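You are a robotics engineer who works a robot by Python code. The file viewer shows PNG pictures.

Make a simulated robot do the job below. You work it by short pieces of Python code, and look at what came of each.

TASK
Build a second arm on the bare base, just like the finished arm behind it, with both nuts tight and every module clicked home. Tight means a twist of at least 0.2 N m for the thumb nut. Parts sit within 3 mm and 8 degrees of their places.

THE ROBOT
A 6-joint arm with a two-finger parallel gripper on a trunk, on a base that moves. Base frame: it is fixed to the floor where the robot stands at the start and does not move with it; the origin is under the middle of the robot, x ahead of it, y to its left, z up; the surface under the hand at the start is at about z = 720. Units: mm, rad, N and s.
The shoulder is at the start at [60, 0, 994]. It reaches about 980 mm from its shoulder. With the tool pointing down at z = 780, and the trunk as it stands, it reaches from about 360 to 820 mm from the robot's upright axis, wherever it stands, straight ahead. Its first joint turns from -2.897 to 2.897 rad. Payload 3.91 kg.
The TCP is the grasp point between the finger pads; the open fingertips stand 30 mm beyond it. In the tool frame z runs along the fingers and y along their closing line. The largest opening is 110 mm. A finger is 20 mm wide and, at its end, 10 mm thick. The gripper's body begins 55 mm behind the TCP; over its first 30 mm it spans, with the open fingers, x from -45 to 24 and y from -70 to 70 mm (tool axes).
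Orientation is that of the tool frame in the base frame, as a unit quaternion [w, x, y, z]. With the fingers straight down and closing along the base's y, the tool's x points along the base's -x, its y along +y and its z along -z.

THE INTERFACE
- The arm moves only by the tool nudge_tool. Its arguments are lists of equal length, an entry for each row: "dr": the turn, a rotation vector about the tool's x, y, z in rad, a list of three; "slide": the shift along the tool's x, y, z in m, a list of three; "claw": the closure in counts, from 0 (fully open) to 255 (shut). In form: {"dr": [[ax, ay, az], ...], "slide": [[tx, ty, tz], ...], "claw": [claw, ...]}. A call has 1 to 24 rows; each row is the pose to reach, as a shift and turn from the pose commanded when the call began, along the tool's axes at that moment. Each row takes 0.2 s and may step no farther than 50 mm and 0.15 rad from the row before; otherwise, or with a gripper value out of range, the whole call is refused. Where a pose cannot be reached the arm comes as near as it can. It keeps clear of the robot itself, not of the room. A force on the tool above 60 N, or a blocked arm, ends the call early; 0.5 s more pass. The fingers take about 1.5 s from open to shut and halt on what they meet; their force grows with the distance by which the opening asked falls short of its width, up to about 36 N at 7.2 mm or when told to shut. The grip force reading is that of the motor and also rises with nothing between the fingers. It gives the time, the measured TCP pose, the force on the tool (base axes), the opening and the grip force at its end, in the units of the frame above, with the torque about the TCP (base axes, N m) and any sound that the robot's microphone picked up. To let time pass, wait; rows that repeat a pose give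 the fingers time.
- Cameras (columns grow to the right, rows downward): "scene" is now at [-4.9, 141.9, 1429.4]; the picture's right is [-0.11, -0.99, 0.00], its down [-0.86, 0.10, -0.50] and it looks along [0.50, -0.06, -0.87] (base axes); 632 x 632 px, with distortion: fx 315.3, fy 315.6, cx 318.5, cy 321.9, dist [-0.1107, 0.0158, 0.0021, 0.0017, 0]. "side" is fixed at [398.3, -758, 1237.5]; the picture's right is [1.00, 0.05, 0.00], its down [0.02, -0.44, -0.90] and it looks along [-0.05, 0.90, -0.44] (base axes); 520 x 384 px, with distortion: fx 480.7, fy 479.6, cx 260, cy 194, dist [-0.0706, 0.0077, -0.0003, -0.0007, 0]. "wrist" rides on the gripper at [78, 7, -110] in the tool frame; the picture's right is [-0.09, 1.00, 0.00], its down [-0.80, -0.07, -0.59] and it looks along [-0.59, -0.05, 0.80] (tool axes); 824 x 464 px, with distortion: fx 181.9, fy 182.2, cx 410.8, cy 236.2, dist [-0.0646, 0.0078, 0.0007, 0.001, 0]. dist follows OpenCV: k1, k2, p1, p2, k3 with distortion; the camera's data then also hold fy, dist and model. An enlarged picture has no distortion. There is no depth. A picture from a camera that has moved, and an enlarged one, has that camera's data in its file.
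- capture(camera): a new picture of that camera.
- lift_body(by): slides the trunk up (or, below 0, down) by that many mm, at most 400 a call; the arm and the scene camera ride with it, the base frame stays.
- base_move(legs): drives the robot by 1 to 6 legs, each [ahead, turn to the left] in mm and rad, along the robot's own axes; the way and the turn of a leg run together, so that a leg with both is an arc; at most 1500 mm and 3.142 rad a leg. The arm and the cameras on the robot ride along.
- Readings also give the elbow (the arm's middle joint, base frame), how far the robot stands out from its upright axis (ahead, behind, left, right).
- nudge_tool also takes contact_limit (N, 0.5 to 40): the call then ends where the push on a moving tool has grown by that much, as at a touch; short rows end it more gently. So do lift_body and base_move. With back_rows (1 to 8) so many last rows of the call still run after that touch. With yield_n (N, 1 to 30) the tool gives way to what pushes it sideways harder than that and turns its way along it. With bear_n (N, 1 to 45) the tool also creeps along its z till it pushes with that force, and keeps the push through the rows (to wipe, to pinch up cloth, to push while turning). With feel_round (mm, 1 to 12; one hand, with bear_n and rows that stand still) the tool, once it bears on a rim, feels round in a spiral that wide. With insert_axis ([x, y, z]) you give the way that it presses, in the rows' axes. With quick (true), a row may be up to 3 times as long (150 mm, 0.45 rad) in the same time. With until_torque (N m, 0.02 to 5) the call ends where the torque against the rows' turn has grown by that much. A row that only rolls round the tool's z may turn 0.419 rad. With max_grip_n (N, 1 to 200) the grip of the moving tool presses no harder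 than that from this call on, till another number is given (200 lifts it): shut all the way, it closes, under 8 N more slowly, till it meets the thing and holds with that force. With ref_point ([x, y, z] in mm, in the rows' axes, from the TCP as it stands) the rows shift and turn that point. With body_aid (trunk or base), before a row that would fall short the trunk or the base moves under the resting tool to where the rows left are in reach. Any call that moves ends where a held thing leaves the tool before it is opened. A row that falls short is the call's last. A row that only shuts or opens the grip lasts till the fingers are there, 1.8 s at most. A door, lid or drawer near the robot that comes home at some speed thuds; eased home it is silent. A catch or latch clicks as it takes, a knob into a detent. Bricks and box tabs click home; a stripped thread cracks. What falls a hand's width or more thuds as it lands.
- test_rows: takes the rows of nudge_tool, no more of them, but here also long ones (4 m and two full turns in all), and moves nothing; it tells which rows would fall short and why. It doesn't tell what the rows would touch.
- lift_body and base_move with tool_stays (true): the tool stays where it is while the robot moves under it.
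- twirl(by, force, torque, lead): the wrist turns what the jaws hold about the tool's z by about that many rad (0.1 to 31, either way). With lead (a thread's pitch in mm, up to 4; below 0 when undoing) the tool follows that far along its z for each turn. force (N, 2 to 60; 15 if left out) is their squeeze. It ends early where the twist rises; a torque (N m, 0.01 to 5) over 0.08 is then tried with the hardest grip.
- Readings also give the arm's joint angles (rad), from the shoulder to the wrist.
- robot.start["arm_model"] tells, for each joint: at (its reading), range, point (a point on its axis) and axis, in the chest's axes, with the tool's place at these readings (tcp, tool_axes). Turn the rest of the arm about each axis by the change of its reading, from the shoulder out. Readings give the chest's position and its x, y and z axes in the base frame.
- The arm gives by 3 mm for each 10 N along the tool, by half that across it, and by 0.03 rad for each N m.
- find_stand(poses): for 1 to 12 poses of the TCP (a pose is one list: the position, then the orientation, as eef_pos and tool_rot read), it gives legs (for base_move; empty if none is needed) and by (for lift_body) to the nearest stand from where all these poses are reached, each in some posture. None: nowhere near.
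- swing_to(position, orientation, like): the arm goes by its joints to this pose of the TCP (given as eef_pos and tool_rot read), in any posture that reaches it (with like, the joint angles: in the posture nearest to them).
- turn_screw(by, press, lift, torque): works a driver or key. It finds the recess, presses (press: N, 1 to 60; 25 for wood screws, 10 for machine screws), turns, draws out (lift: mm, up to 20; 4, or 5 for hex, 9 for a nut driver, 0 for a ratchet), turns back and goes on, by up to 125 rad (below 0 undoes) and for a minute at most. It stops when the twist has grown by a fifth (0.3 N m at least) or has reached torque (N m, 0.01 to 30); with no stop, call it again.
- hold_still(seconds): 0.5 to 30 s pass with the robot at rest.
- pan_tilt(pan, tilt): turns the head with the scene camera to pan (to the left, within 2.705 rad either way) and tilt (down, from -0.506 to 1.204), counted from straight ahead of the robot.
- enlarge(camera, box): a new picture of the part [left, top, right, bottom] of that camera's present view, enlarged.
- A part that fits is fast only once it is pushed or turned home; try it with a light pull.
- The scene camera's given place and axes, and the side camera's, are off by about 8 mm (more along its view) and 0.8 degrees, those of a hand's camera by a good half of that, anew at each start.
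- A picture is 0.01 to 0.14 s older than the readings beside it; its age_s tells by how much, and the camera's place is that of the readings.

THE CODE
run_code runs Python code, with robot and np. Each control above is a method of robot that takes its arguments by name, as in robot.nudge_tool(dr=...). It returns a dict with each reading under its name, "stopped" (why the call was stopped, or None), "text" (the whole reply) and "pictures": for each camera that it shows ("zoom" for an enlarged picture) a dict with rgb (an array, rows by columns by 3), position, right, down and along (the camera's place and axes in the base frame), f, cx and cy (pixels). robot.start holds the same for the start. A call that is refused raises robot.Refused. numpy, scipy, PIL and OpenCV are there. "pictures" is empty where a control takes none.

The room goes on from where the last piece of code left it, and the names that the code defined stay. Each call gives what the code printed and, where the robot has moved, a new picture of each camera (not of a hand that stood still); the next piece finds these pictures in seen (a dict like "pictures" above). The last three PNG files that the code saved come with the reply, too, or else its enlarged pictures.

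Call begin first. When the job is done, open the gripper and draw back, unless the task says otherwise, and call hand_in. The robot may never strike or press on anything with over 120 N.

Request:
begin()

```text
The code runs in /workdir/runs/start0.
clock: 0.0
eef_pos: [359.3, 233.7, 1071.0]
tool_rot: [0.0, -0.001, 1.0, 0.0]
force: [-0.2, 0.3, 0.2]
wrist_torque: [-0.02, 0.02, 0.01]
width: 109.5
grip_force: 0.1
joint angles: [-0.661, -0.024, 0.0, 2.023, 0.0, 1.141, 0.661]
elbow: [82.7, 17.4, 1398.4]
trunk travel left (down, up): [-419.0, 191.0]
robot x, y, heading: [0.6, -4.6, -0.005]
stands out: [416.0, 260.0, 304.0, 263.0]
chest position: [0.4, -0.9, 995.2]
chest axes: [[1.0, 0.0, 0.0], [0.0, 1.0, 0.0], [0.0, 0.0, 1.0]]
head pan, tilt: [-0.113, 1.049]
at 0 s; pictures: scene, wrist, side
```

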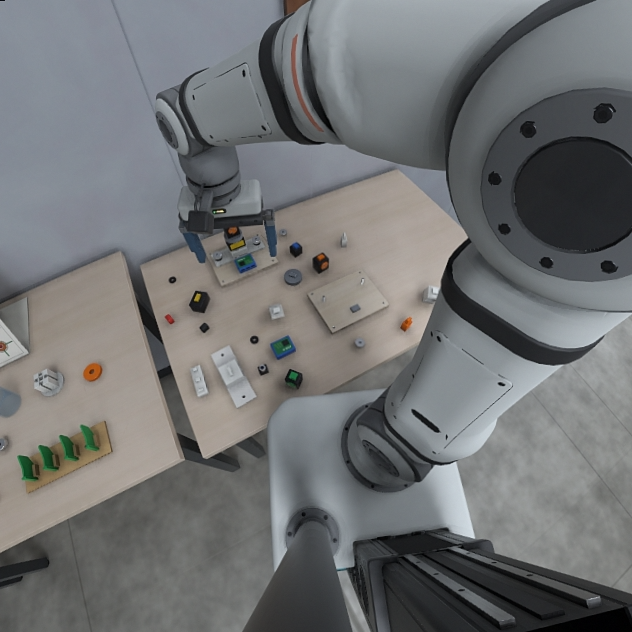

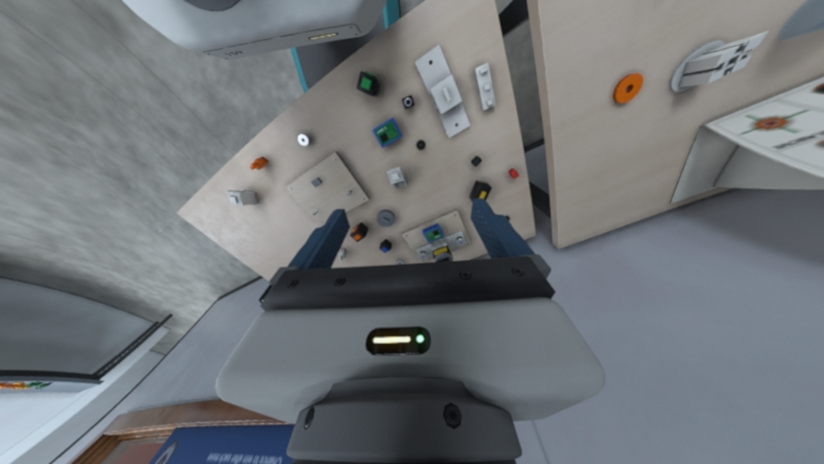

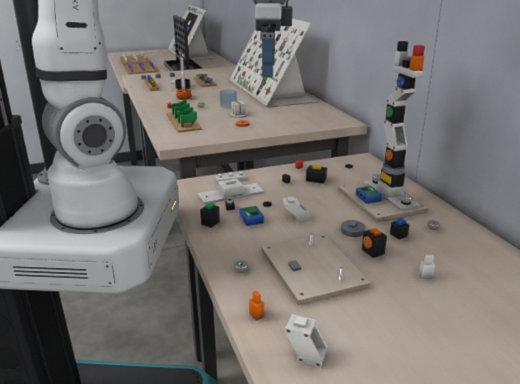

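```python
import time
print(robot.start.keys())
print(robot.start['arm_model'])
for k,v in robot.start['pictures'].items():
    print(k, {a:(b if a!='rgb' else b.shape) for a,b in v.items()})
from PIL import Image
def save(p,name):
    Image.fromarray(p['rgb'] if isinstance(p,dict) else p).save(name)
r=robot.enlarge(camera='side',box=[340,30,460,230]); print(r['text']); save(r['pictures']['zoom'],'a.png')
r=robot.enlarge(camera='side',box=[180,140,360,280]); save(r['pictures']['zoom'],'b.png')
r=robot.enlarge(camera='scene',box=[140,190,450,430]); save(r['pictures']['zoom'],'c.png')
print({a:(b if a!='rgb' else b.shape) for a,b in r['pictures']['zoom'].items()})
```

```text
dict_keys(['stopped', 'text', 'clock', 'eef_pos', 'tool_rot', 'force', 'wrist_torque', 'width', 'grip_force', 'joint angles', 'elbow', 'trunk travel left (down, up)', 'robot x, y, heading', 'stands out', 'chest position', 'chest axes', 'head pan, tilt', 'pictures', 'arm_model'])
{'at': [-0.66096, -0.02374, 0.0, 2.02371, 0.0, 1.14162, 0.66096], 'range': [[-2.86234, 2.86234], [-1.46608, 2.05949], [0.0, 0.0], [0.03491, 2.56563], [-2.86234, 2.86234], [-2.00713, 2.00713], [-3.00197, 3.00197]], 'point': [[60.0, 0.0, -159.8], [60.0, 0.0, 0.2], [57.7, -1.8, 120.1], [82.3, 17.3, 400.9], [179.7, 93.1, 386.1], [360.3, 233.5, 281.4], [360.3, 233.5, 211.4]], 'axis': [[0.0, 0.0, -1.0], [-0.6139, 0.7894, 0.0], [0.0, 0.0, 0.0], [-0.6139, 0.7894, 0.0], [0.7178, 0.5583, -0.416], [-0.6139, 0.7894, 0.0], [0.0, 0.0, -1.0]], 'slides': [False, False, False, False, False, False, False], 'tcp': [360.3, 233.5, 76.4], 'tool_axes': [[-1.0, 0.0, 0.0], [0.0, 1.0, 0.0], [0.0, 0.0, -1.0]]}
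scene {'position': array([  -4.9,  141.9, 1429.4]), 'right': array([-0.1137, -0.9935,  0.    ]), 'down': array([-0.8609,  0.0985, -0.4991]), 'along': array([ 0.4959, -0.0568, -0.8665]), 'f': 315.3, 'cx': 318.5, 'cy': 321.9, 'fy': 315.6, 'dist': array([-0.1107,  0.0158,  0.0021,  0.0017,  0.    ]), 'model': 'radial', 'age_s': 0.026, 'rgb': (632, 632, 3)}
wrist {'position': array([ 283.3,  240. , 1180.5]), 'right': array([ 0.0863,  0.9963, -0.001 ]), 'down': array([ 0.8018, -0.0688,  0.5935]), 'along': array([ 0.5912, -0.0521, -0.8048]), 'f': 181.9, 'cx': 410.8, 'cy': 236.2, 'fy': 182.2, 'dist': array([-0.0646,  0.0078,  0.0007,  0.001 ,  0.    ]), 'model': 'radial', 'age_s': 0.024, 'rgb': (464, 824, 3)}
side {'position': array([ 398.3, -758. , 1237.5]), 'right': array([0.9987, 0.0516, 0.    ]), 'down': array([ 0.0229, -0.4422, -0.8966]), 'along': array([-0.0463,  0.8955, -0.4427]), 'f': 480.7, 'cx': 260.0, 'cy': 194.0, 'fy': 479.6, 'dist': array([-0.0706,  0.0077, -0.0003, -0.0007,  0.    ]), 'model': 'radial', 'age_s': 0.097, 'rgb': (384, 520, 3)}
1.88 times; it has an f, cx and cy of its own
{'position': array([  -4.9,  141.9, 1429.4]), 'right': array([-0.1137, -0.9935,  0.    ]), 'down': array([-0.8609,  0.0985, -0.4991]), 'along': array([ 0.4959, -0.0568, -0.8665]), 'f': 608.9, 'cx': 367.8, 'cy': 342.4, 'age_s': 0.026, 'rgb': (632, 632, 3)}
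at 0 s; pictures: a.png, b.png, c.png
```

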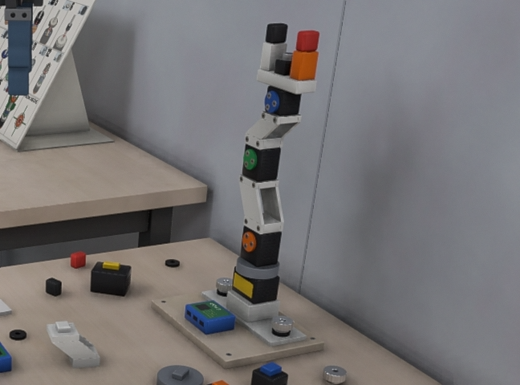

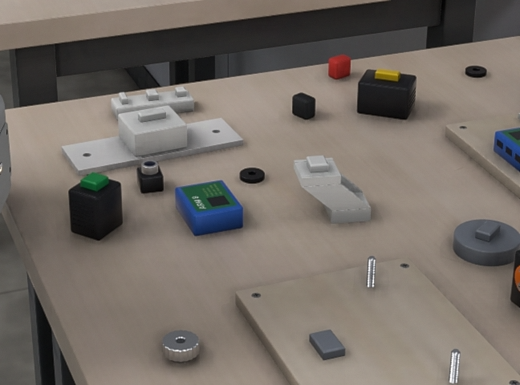

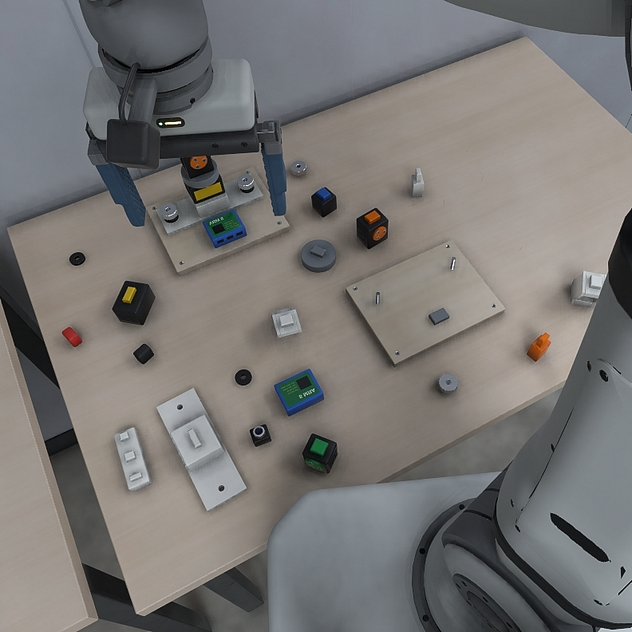

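```python
def zoom(cam,box,name=None):
    r=robot.enlarge(camera=cam,box=[float(b) for b in box]); p=r['pictures']['zoom']
    if name: save(p,name)
    return p
def up(p,k=2):
    im=Image.fromarray(p['rgb'] if isinstance(p,dict) else p)
    return np.array(im.resize((int(im.width*k),int(im.height*k)),Image.BICUBIC))
Z=[]
for n,b in zip('abc',[[362,35,448,99],[355,90,441,154],[340,152,432,220]]):
    p=zoom('side',b); Z.append(p); save(up(p,2),n+'.png'); print(p['f'],p['cx'],p['cy'])
```

```text
2778.2 -590.8 938.7
2828.5 -560.9 621.7
2668.4 -445.1 237.3
at 0 s; pictures: a.png, b.png, c.png
```

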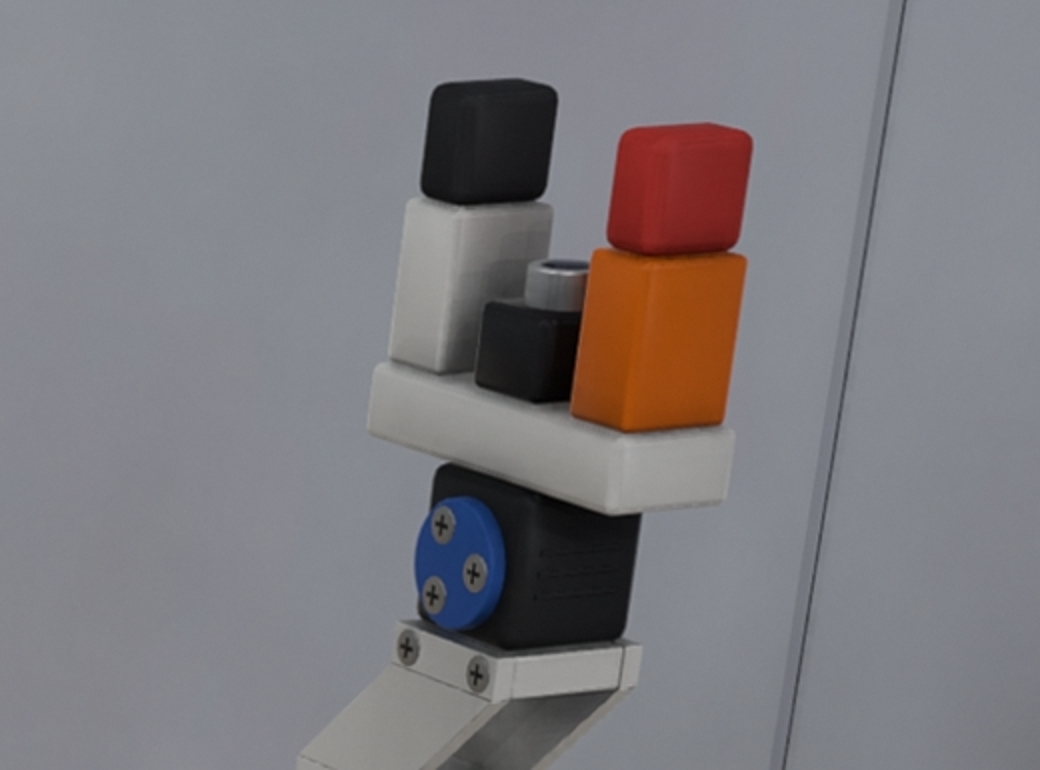

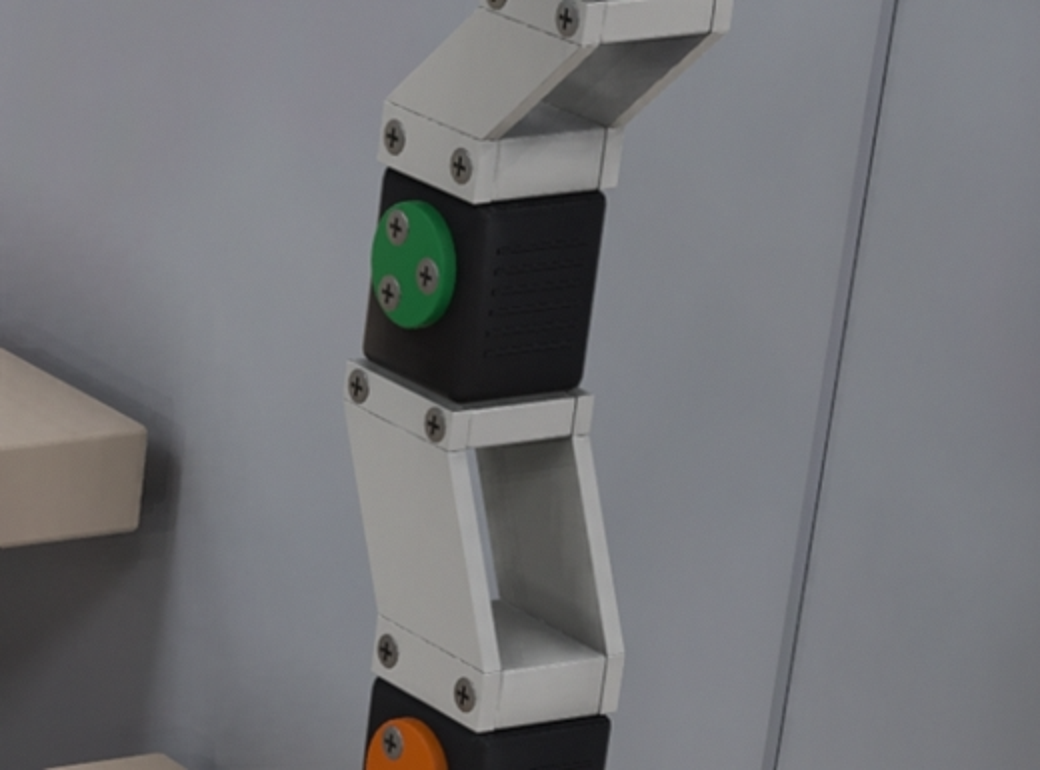

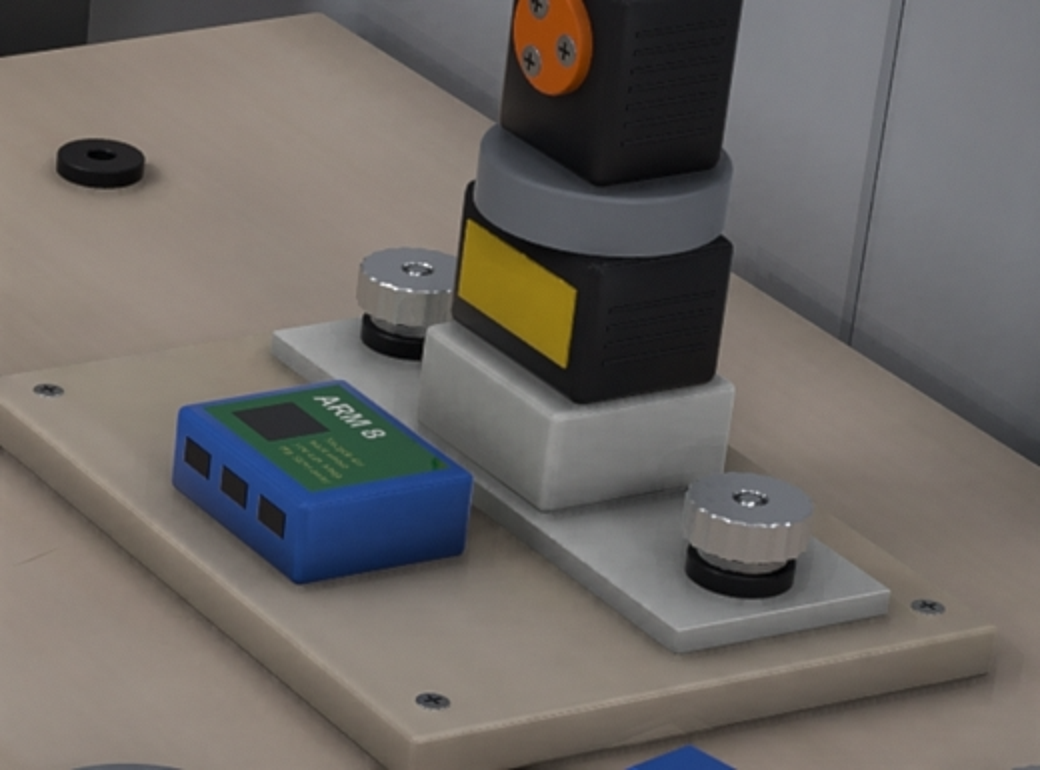

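```python
for n,b in zip('abc',[[190,165,280,232],[270,150,360,225],[335,205,445,286]]):
    p=zoom('side',b); save(up(p,2),n+'.png'); print(p['f'],p['cx'],p['cy'])
```

```text
2750.4 403.2 166.7
2454.7 -22.0 226.0
2221.6 -347.6 -49.1
at 0 s; pictures: a.png, b.png, c.png
```

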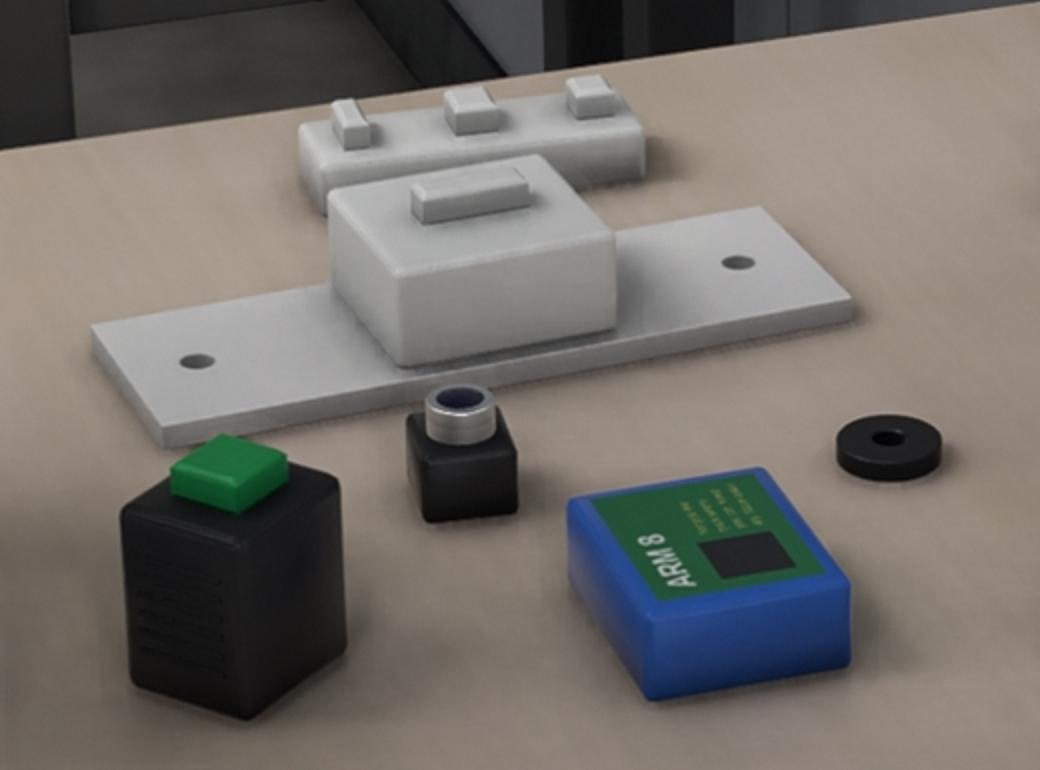

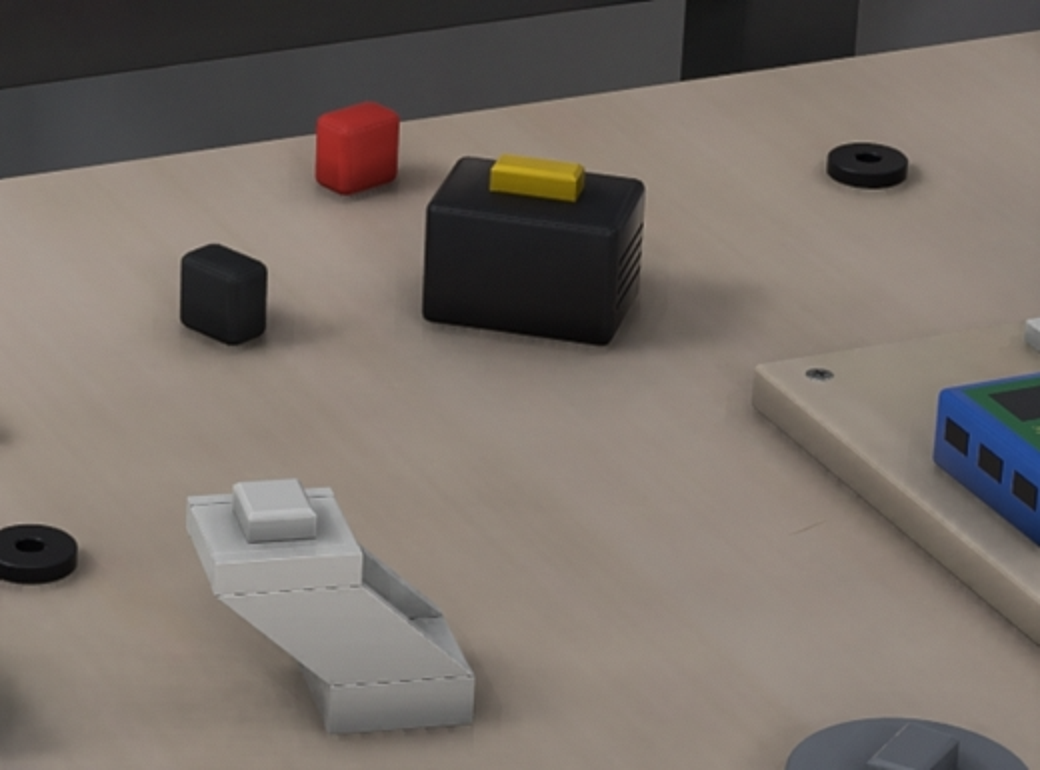

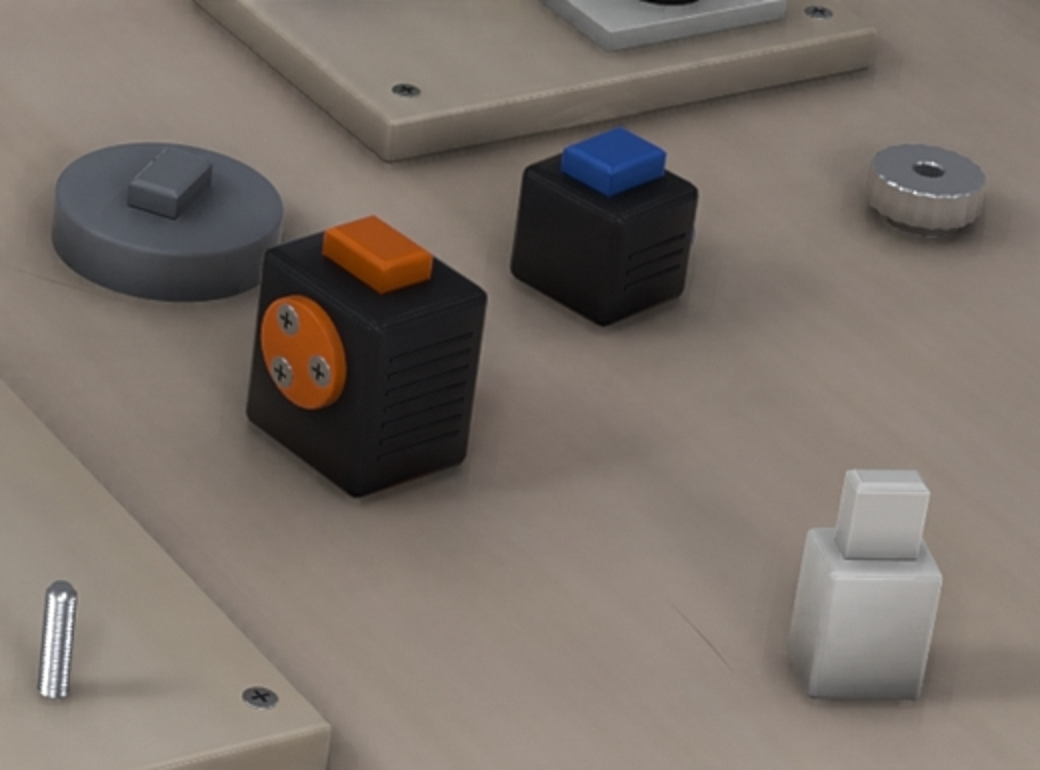

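```python
for n,b in zip('def',[[225,225,375,330],[240,285,345,370],[400,205,480,285]]):
    p=zoom('side',b); save(up(p,2),n+'.png'); print(p['f'],p['cx'],p['cy'])
```

```text
1650.4 120.8 -97.4
2124.1 114.3 -404.3
2264.5 -600.2 -52.7
at 0 s; pictures: d.png, e.png, f.png
```

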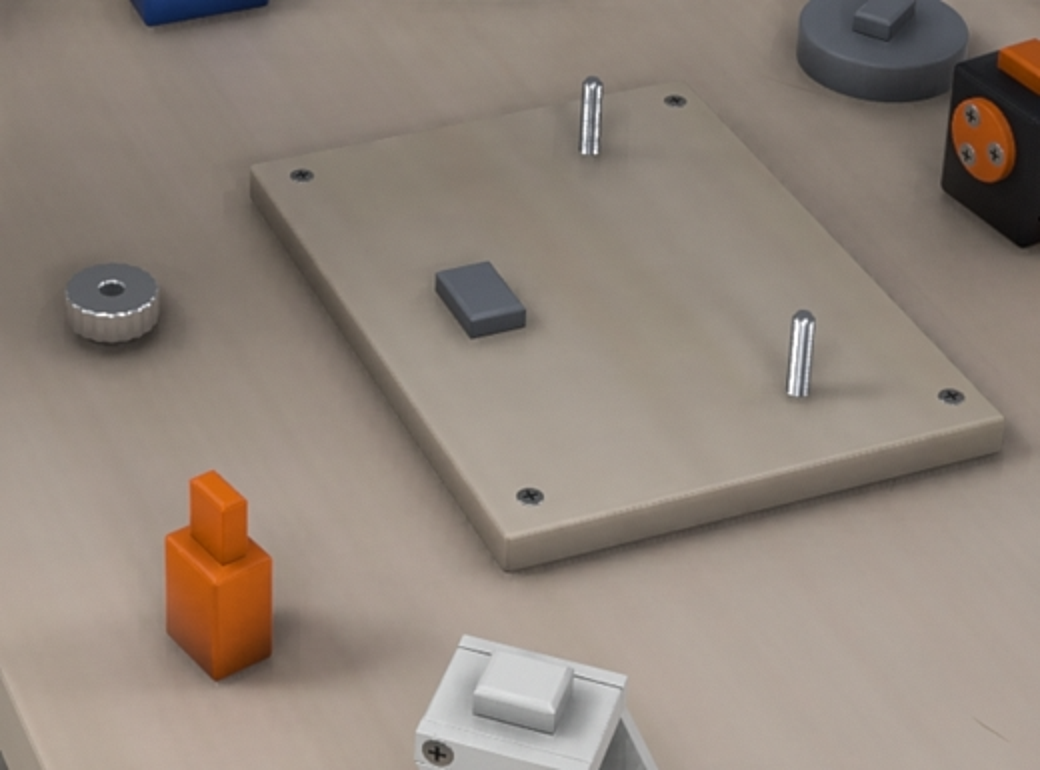

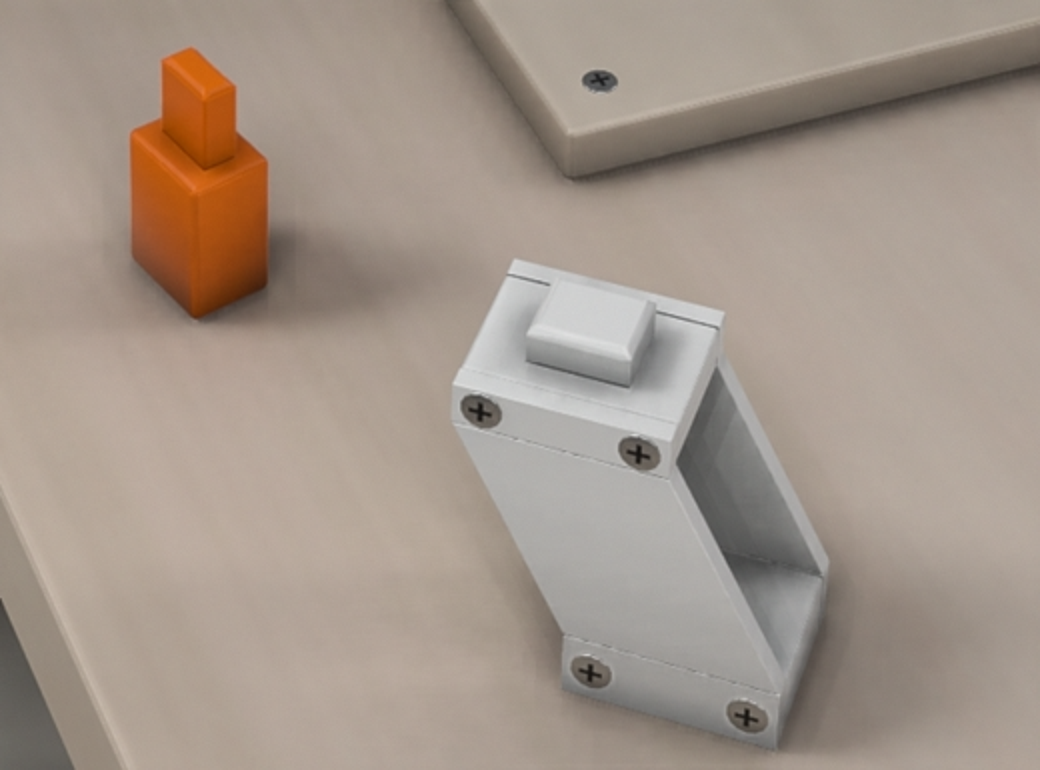

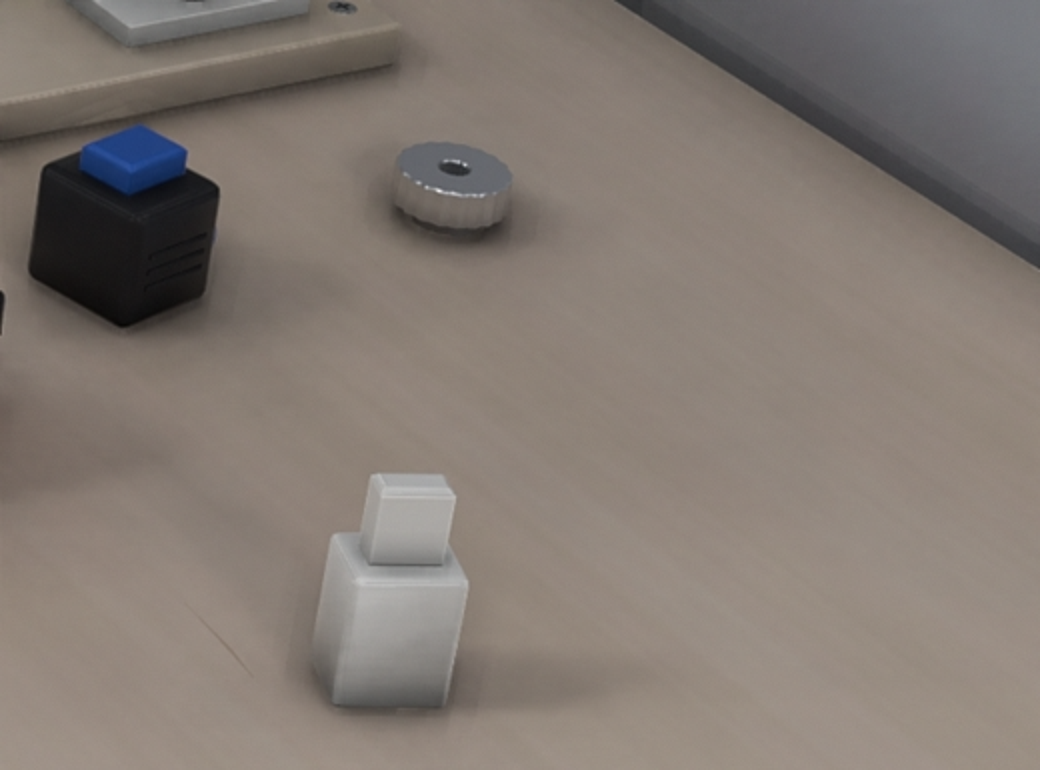

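```python
import cv2
from scipy.spatial.transform import Rotation as Rot
np.set_printoptions(precision=2,suppress=True,linewidth=160)
def ray(p,u,v):
    if 'dist' in p and p.get('dist') is not None:
        K=np.array([[p['f'],0,p['cx']],[0,p.get('fy',p['f']),p['cy']],[0,0,1]])
        x,y=cv2.undistortPointsIter(np.array([[[u,v]]],float),K,np.array(p['dist'],float),None,None,(3,50,1e-9))[0,0]
    else:
        x=(u-p['cx'])/p['f']; y=(v-p['cy'])/p.get('fy',p['f'])
    d=x*np.array(p['right'])+y*np.array(p['down'])+np.array(p['along'])
    return np.array(p['position'],float),d/np.linalg.norm(d)
def onz(p,u,v,z):
    o,d=ray(p,u,v); return o+d*(z-o[2])/d[2]
def proj(p,X):
    X=np.atleast_2d(X)-p['position']
    c=np.stack([X@p['right'],X@p['down'],X@p['along']],1)
    x=c[:,0]/c[:,2]; y=c[:,1]/c[:,2]
    if p.get('dist') is not None:
        k1,k2,p1,p2,k3=p['dist']; r2=x*x+y*y; g=1+k1*r2+k2*r2**2+k3*r2**3
        x,y=x*g+2*p1*x*y+p2*(r2+2*x*x), y*g+p1*(r2+2*y*y)+2*p2*x*y
    return np.stack([p['cx']+p['f']*x,p['cy']+p.get('fy',p['f'])*y],1)
pc=zoom('scene',[140,190,450,430])
pts=dict(nut1=(447,383,730),nut2=(298,166,730),washer1=(243,377,724),washer2=(78,258,724),bracket=(195,438,748),palm=(129,456,736),cam=(259,431,742),green=(319,446,765),ctrl=(298,388,738),short=(286,320,765),yellow=(129,294,755),blacktip=(143,350,738),redtip=(70,334,738),disc=(317,251,735),blue=(323,194,752),orange=(373,217,768),wfinger=(418,171,762),ofinger=(545,337,762),long=(596,281,790),studL=(378,303,730),studR=(453,269,730),peg=(439,316,735),s1=(355,290,730),s2=(447,246,730),s3=(497,307,730),s4=(399,352,730),m1=(154,208,730),m3=(279,224,730),m4=(181,264,730),tabNL=(137,613,720),tabFL=(8,229,720),tabFR=(527,38,720))
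for k,(u,v,z) in pts.items():
    X=onz(pc,u,v,z); print(k,X,round(np.hypot(X[0],X[1])))
```

```text
nut1 [324.45   2.41 730.  ] 324
nut2 [729.79 169.56 730.  ] 749
washer1 [365.82 262.05 724.  ] 450
washer2 [587.28 497.9  724.  ] 770
bracket [278.52 315.42 748.  ] 421
palm [269.59 395.68 736.  ] 479
cam [281.26 240.75 742.  ] 370
green [245.48 169.54 765.  ] 298
ctrl [335.08 191.21 738.  ] 386
short [420.34 199.12 765.  ] 465
yellow [491.77 406.99 755.  ] 638
blacktip [412.71 388.46 738.  ] 567
redtip [448.24 485.94 738.  ] 661
disc [551.8  151.81 735.  ] 572
blue [644.51 134.89 752.  ] 658
orange [577.27  67.79 768.  ] 581
wfinger [665.12 -11.1  762.  ] 665
ofinger [ 359.31 -126.58  762.  ] 381
long [ 418.22 -202.07  790.  ] 464
studL [455.97  74.98 730.  ] 462
studR [501.45 -38.25 730.  ] 503
peg [422.44  -3.78 735.  ] 422
s1 [481.19 104.2  730.  ] 492
s2 [543.45 -37.17 730.  ] 545
s3 [430.89 -86.37 730.  ] 439
s4 [376.25  56.99 730.  ] 381
m1 [666.31 391.85 730.  ] 773
m3 [613.09 204.56 730.  ] 646
m4 [554.48 347.04 730.  ] 654
tabNL [ 97.05 378.88 720.  ] 391
tabFL [658.53 611.36 720.  ] 899
tabFR [1025.93 -278.68  720.  ] 1063
at 0 s; pictures: 014_zoom.png
```

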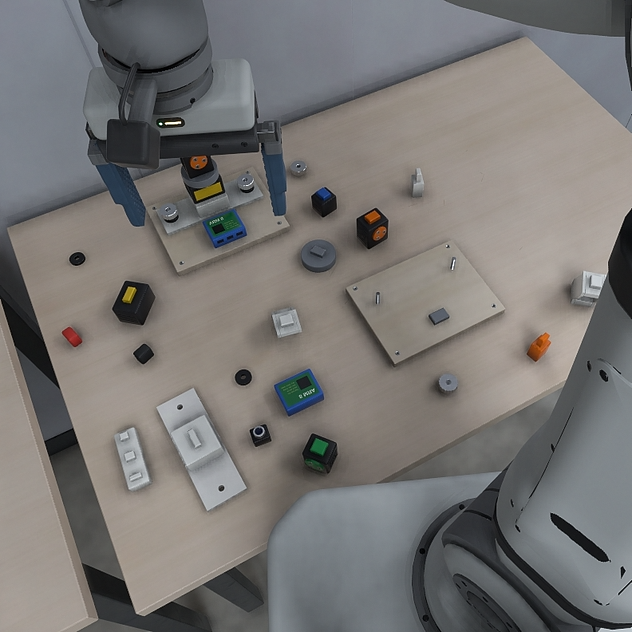

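```python
S={'r':robot.start,'claw':0}
R0=np.diag([-1.,1,-1])
def Rz(deg): return Rot.from_euler('z',deg,degrees=True).as_matrix()
def Ryaw(deg,tilt=0,roll=0):
    return Rz(deg)@R0@Rot.from_euler('yx',[tilt,roll],degrees=True).as_matrix()
def q2R(q): return Rot.from_quat([q[1],q[2],q[3],q[0]]).as_matrix()
def R2q(R):
    q=Rot.from_matrix(R).as_quat(); return [float(q[3]),float(q[0]),float(q[1]),float(q[2])]
def pose(r=None):
    r=r or S['r']; return np.array(r['eef_pos'],float),q2R(r['tool_rot'])
def yaw_of(R): return np.degrees(np.arctan2(-R[1,0],-R[0,0]))
def rep(r=None,tag=''):
    r=r or S['r']; p,R=pose(r)
    print(tag,'p',p,'yaw %.2f'%yaw_of(R),'zax',np.round(R[:2,2]*57.3,2),'F',np.array(r['force']),'T',np.array(r['wrist_torque']),'w',r['width'],'g',r['grip_force'],'stop',r['stopped'], [ (k,r[k]) for k in r if 'sound' in k or 'heard' in k])
def mkrows(p1,R1,step=30,astep=0.12,p0=None,Ra=None,ease=True):
    if p0 is None: p0,Ra=pose()
    d=Ra.T@(np.array(p1,float)-p0); rv=Rot.from_matrix(Ra.T@R1).as_rotvec()
    n=int(max(1,np.ceil(np.linalg.norm(d)/step),np.ceil(np.linalg.norm(rv)/astep)))
    return d,rv,n
def nudge(dr,slide,claw=None,**kw):
    if claw is None: claw=[S['claw']]*len(dr)
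    r=robot.nudge_tool(dr=[[float(a) for a in x] for x in dr],slide=[[float(a)/1000 for a in x] for x in slide],claw=[int(c) for c in claw],**kw)
    S['r']=r; S['claw']=int(claw[-1]); return r
def goto(p1,R1=None,step=30,astep=0.12,quiet=False,**kw):
    if R1 is None: R1=pose()[1]
    if np.isscalar(R1): R1=Ryaw(R1)
    for _ in range(6):
        d,rv,n=mkrows(p1,R1,step,astep)
        m=min(n,24)
        r=nudge([rv*(i+1)/n for i in range(m)],[d*(i+1)/n for i in range(m)],**kw)
        if r['stopped'] or m==n: break
    if not quiet or r['stopped']: rep(r)
    return r
def test(p1,R1):
    if np.isscalar(R1): R1=Ryaw(R1)
    d,rv,n=mkrows(p1,R1)
    return robot.test_rows(dr=[[float(a) for a in rv]],slide=[[float(a)/1000 for a in d]],claw=[S['claw']])['text']
print(onz(robot.start['pictures']['side'],402,41,1040),onz(robot.start['pictures']['side'],402,41,1060))
for P in [(245,170,790),(324,2,755),(587,498,752),(730,170,755),(281,240,760)]:
    print(P,test(P,23))
r=goto([440,10,920],23)
print(r['text']); print(r.keys())
```

```text
[ 715.74  604.61 1040.  ] [ 683.59  466.62 1060.  ]
(245, 170, 790) would fall short: row 1 (row 1: joint 3 at its end (1 is at the shoulder); short by 78.0 mm and 0.087 rad; the last pose is in reach with the trunk moved by -150.0 mm; with body_aid the robot looks for a place from which the rows are in reach)
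(324, 2, 755) would fall short: row 1 (row 1: joint 3 at its end (1 is at the shoulder); short by 124.0 mm and 0.122 rad; the last pose is in reach with the trunk moved by 100.0 mm; with body_aid the robot looks for a place from which the rows are in reach)
(587, 498, 752) every row is in reach
(730, 170, 755) every row is in reach
(281, 240, 760) every row is in reach
 p [440.2  10.  917.5] yaw 22.60 zax [-0.2   0.43] F [ 0.9 -0.2 -0.1] T [-0.01 -0.01  0.  ] w 109.5 g 0.2 stop None []
clock: 2.5
eef_pos: [440.2, 10.0, 917.5]
tool_rot: [-0.001, -0.196, 0.981, 0.004]
force: [0.9, -0.2, -0.1]
wrist_torque: [-0.01, -0.01, 0.0]
width: 109.5
grip_force: 0.2
joint angles: [-0.023, 0.19, 0.0, 2.244, 0.01, 0.71, -0.382]
elbow: [173.5, 3.2, 1381.5]
joints allow a turn about the tool's z of: [3.316, -2.618]
trunk travel left (down, up): [-419.0, 191.0]
robot x, y, heading: [0.6, -4.6, -0.005]
stands out: [489.0, 260.0, 263.0, 263.0]
chest position: [0.4, -1.0, 995.2]
chest axes: [[1.0, 0.0, 0.0], [0.0, 1.0, 0.0], [0.0, 0.0, 1.0]]
head pan, tilt: [-0.113, 1.049]
dict_keys(['stopped', 'text', 'clock', 'eef_pos', 'tool_rot', 'force', 'wrist_torque', 'width', 'grip_force', 'joint angles', 'elbow', "joints allow a turn about the tool's z of", 'trunk travel left (down, up)', 'robot x, y, heading', 'stands out', 'chest position', 'chest axes', 'head pan, tilt', 'pictures'])
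at 2 s; pictures: scene, wrist, side
```

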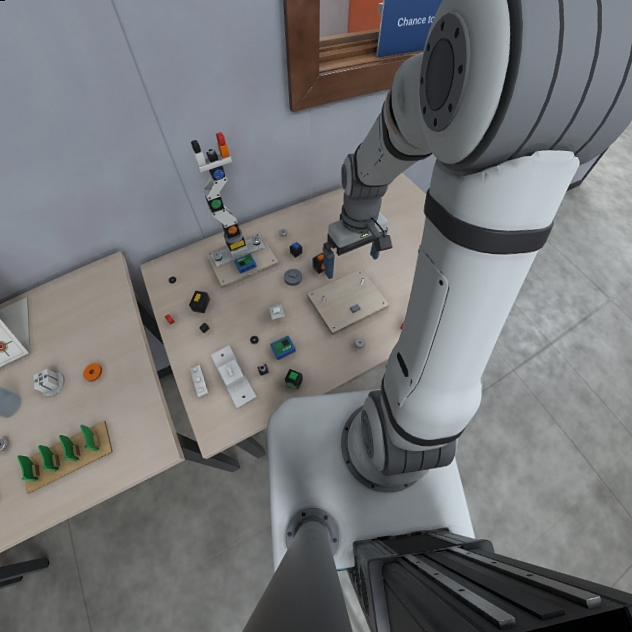

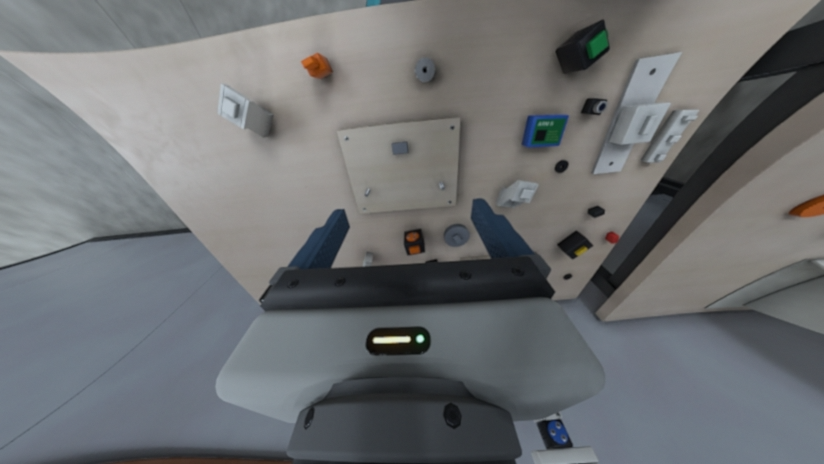

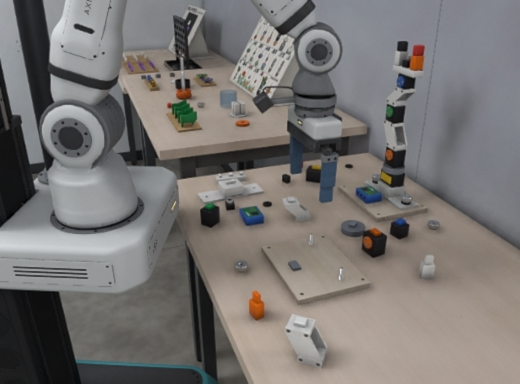

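```python
M1=zoom('scene',[160,120,270,230]); save(up(M1,1.6),'a.png')
M2=zoom('scene',[190,195,295,300]); save(up(M2,1.6),'b.png')
W=zoom('wrist',[300,100,510,220]); save(up(W,1.5),'c.png')
p,R=pose()
print(R.T@(W['position']-p), R.T@W['right'],R.T@W['down'],R.T@W['along'],W['f'],W['cx'],W['cy'])
W0=robot.start['pictures']['wrist']; p,R=pose(robot.start)
print(R.T@(W0['position']-p), R.T@W0['right'],R.T@W0['down'],R.T@W0['along'])
print(S['r']['tool_rot'],S['r']['eef_pos'],S['r']['joint angles'])
```

```text
[  77.08    6.32 -109.92] [-0.09  1.    0.  ] [-0.8  -0.07 -0.59] [-0.59 -0.05  0.8 ] 649.1 436.1 517.5
[  75.99    6.45 -109.5 ] [-0.09  1.    0.  ] [-0.8  -0.07 -0.59] [-0.59 -0.05  0.8 ]
[-0.001, -0.196, 0.981, 0.004] [440.2, 10.0, 917.5] [-0.023, 0.19, 0.0, 2.244, 0.01, 0.71, -0.382]
at 2 s; pictures: a.png, b.png, c.png
```

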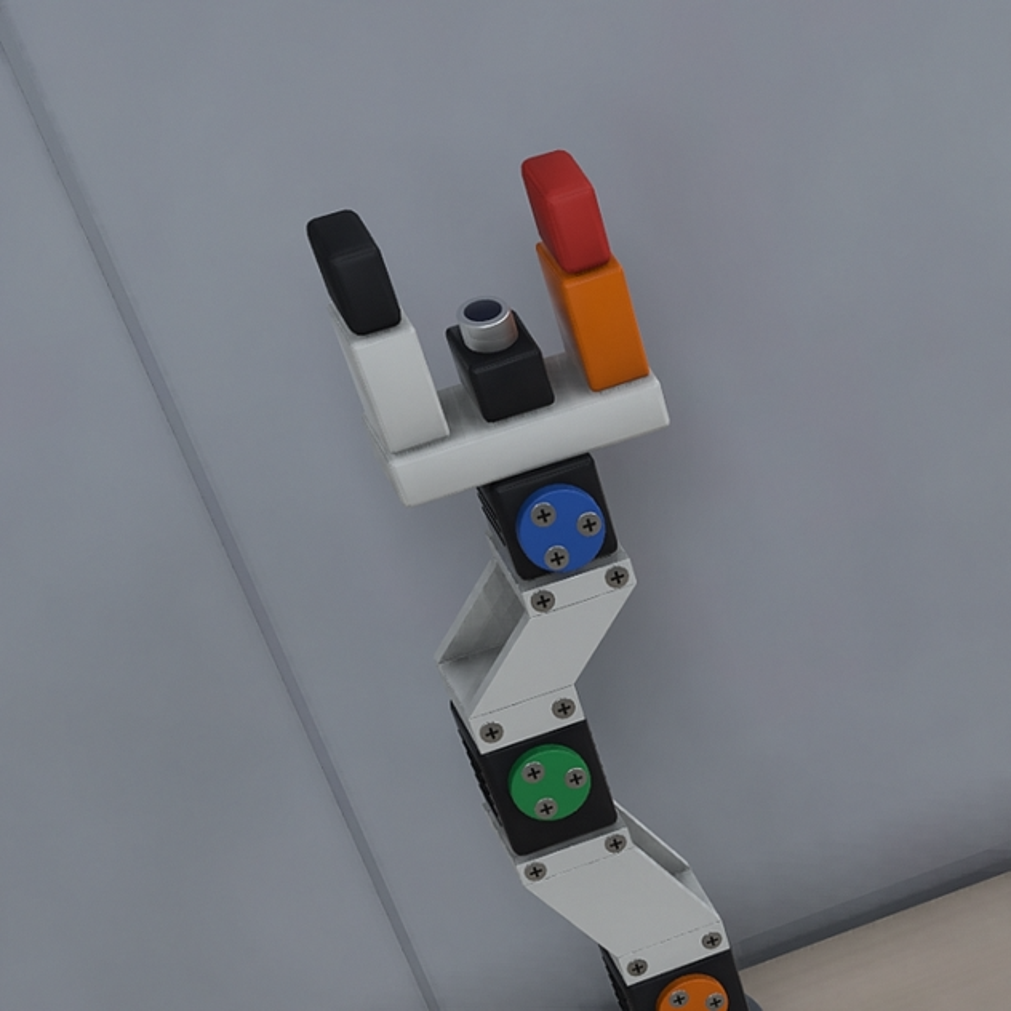

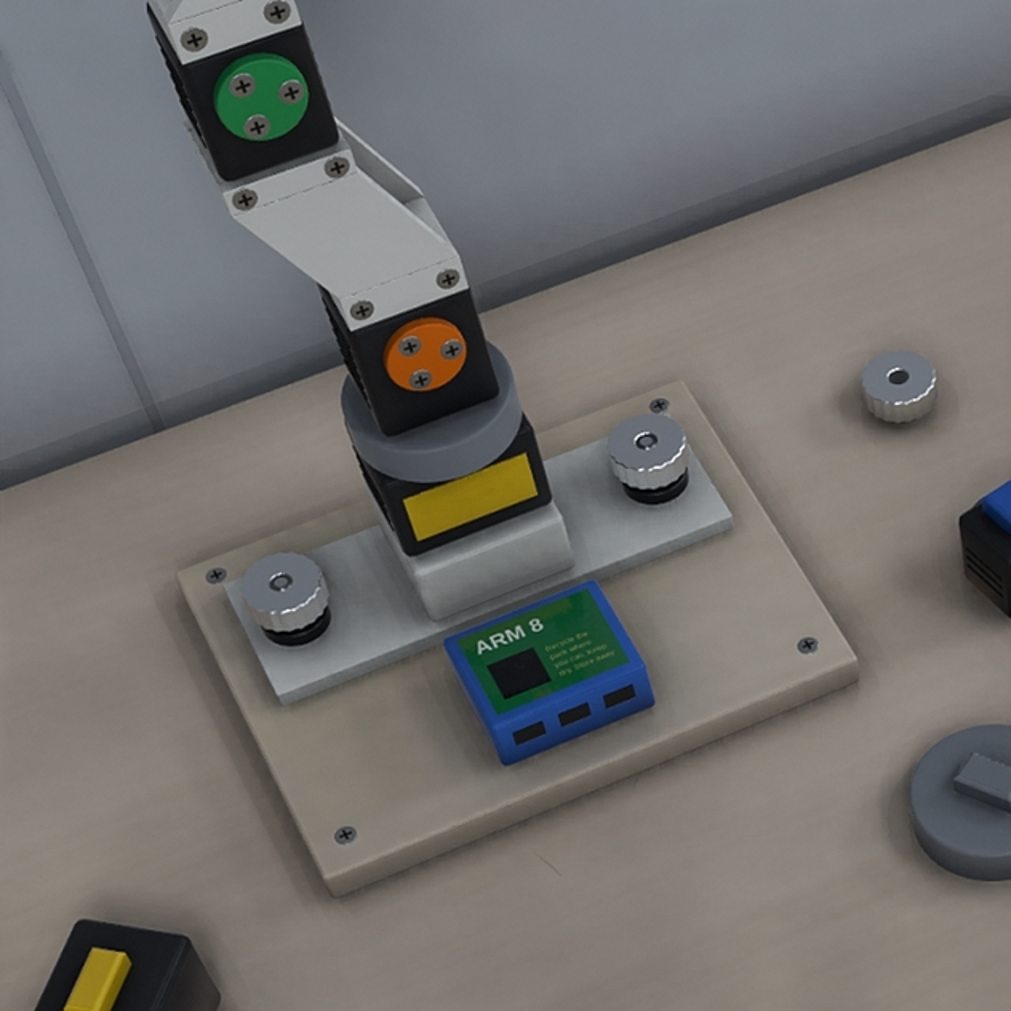

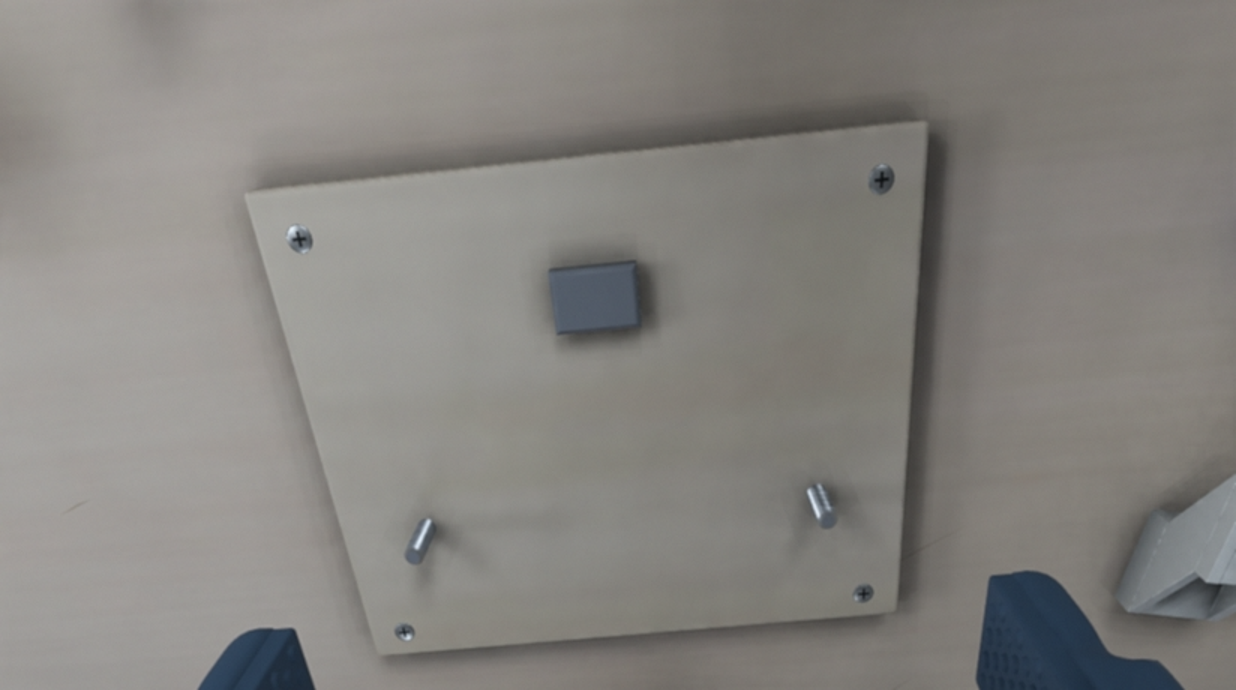

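```python
from scipy import ndimage as ndi
from scipy.optimize import least_squares
SZ={'wrist':(824,464),'scene':(632,632),'side':(520,384)}
def zoom_at(cam,X,k=6,base=None,name=None):
    base=base or robot.capture(camera=cam)['pictures'][cam]
    q=dict(base); q['dist']=None
    u,v=proj(base,X)[0]; w,h=SZ[cam]
    # local shrink by distortion
    a=w/k/2; b=h/k/2
    for it in range(1):
        box=[max(0,u-a),max(0,v-b),min(w,u+a),min(h,v+b)]
        z=zoom(cam,box)
    if name: save(z,name)
    return z
def ortho(p,C,half,res=0.1,yaw=0):
    # top view: picture up = +x(yaw), picture left = +y(yaw)
    hx,hy=(half,half) if np.isscalar(half) else half
    a=np.arange(-hx,hx+1e-6,res); b=np.arange(-hy,hy+1e-6,res)
    A,B=np.meshgrid(a,b,indexing='ij'); Rr=Rz(yaw)
    X=np.array(C,float)+(-A)[...,None]*Rr[:,0]+(-B)[...,None]*Rr[:,1]
    uv=proj(p,X.reshape(-1,3)).reshape(A.shape+(2,)).astype(np.float32)
    return cv2.remap(p['rgb'],uv[...,0],uv[...,1],cv2.INTER_CUBIC),X
def find_screw(p,C,half=9):
    C=np.array(C,float)
    for hf in (half,5.5):
        im,X=ortho(p,C,hf); f=im.astype(float)
        g=f.mean(2); bg=np.median(f.reshape(-1,3),0)
        d=np.linalg.norm(f-bg,axis=2)+3*np.abs((f[...,2]-f[...,0])-(bg[2]-bg[0]))
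        m=ndi.gaussian_filter(d,2)>28
        m=ndi.binary_fill_holes(ndi.binary_closing(m,iterations=5)); m=ndi.binary_opening(m,iterations=12)
        L,n=ndi.label(m)
        if n==0: return None
        best=None
        for i in range(1,n+1):
            ar=(L==i).sum()*0.01
            sc=abs(ar-36)+np.linalg.norm(X[L==i].mean(0)-C)
            if best is None or sc<best[0]: best=(sc,i,ar)
        C=X[L==best[1]].mean(0)
    # refine by cross: point symmetric centre of dark part
    im,X=ortho(p,C,2.8,0.05); g=im.astype(float).mean(2)
    rr=np.linalg.norm(X-C,axis=2)
    lo=np.percentile(g[rr<2.4],3); hi=np.percentile(g[rr<2.4],70)
    w=np.clip((hi-g)/(hi-lo)-0.4,0,None)*(rr<2.5)
    C2=(X*w[...,None]).sum((0,1))/w.sum()
    return C,C2,best[2],im
SCR=np.array([[481.19,104.2,730],[543.45,-37.17,730],[430.89,-86.37,730],[376.25,56.99,730]])
g=np.array([onz(W,u/1.5,v/1.5,730) for u,v in [(863,593),(404,632),(299,238),(881,179)]]); print(g)
SCR=g
base=robot.capture(camera='wrist')['pictures']['wrist']
ims=[]
for C in SCR:
    z=zoom_at('wrist',C,base=base); o=find_screw(z,C); print(o[:3],z['f'],z['position']); ims.append(ortho(z,o[1],6,0.05)[0])
save(np.hstack(ims),'a.png')
print([np.linalg.norm(g[i]-g[(i+1)%4]) for i in range(4)])
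```

```text
[[481.89  97.51 730.  ]
 [542.28 -46.07 730.  ]
 [432.23 -91.76 730.  ]
 [372.36  51.77 730.  ]]
(array([481.87,  97.42, 730.  ]), array([482.03,  97.64, 730.  ]), np.float64(42.4)) 1047.8 [ 367.   -14.6 1027.5]
(array([542.07, -46.09, 730.  ]), array([542.16, -46.25, 730.  ]), np.float64(42.97)) 1045.3 [ 367.   -14.6 1027.5]
(array([432.35, -91.78, 730.  ]), array([432.45, -91.76, 730.  ]), np.float64(42.050000000000004)) 955.2 [ 367.   -14.6 1027.5]
(array([372.33,  51.72, 730.  ]), array([372.33,  51.88, 730.  ]), np.float64(41.36)) 965.7 [ 367.   -14.6 1027.5]
[np.float64(155.7618296674026), np.float64(119.16369854342291), np.float64(155.5206888911881), np.float64(118.69995413667333)]
at 2 s; pictures: a.png
```

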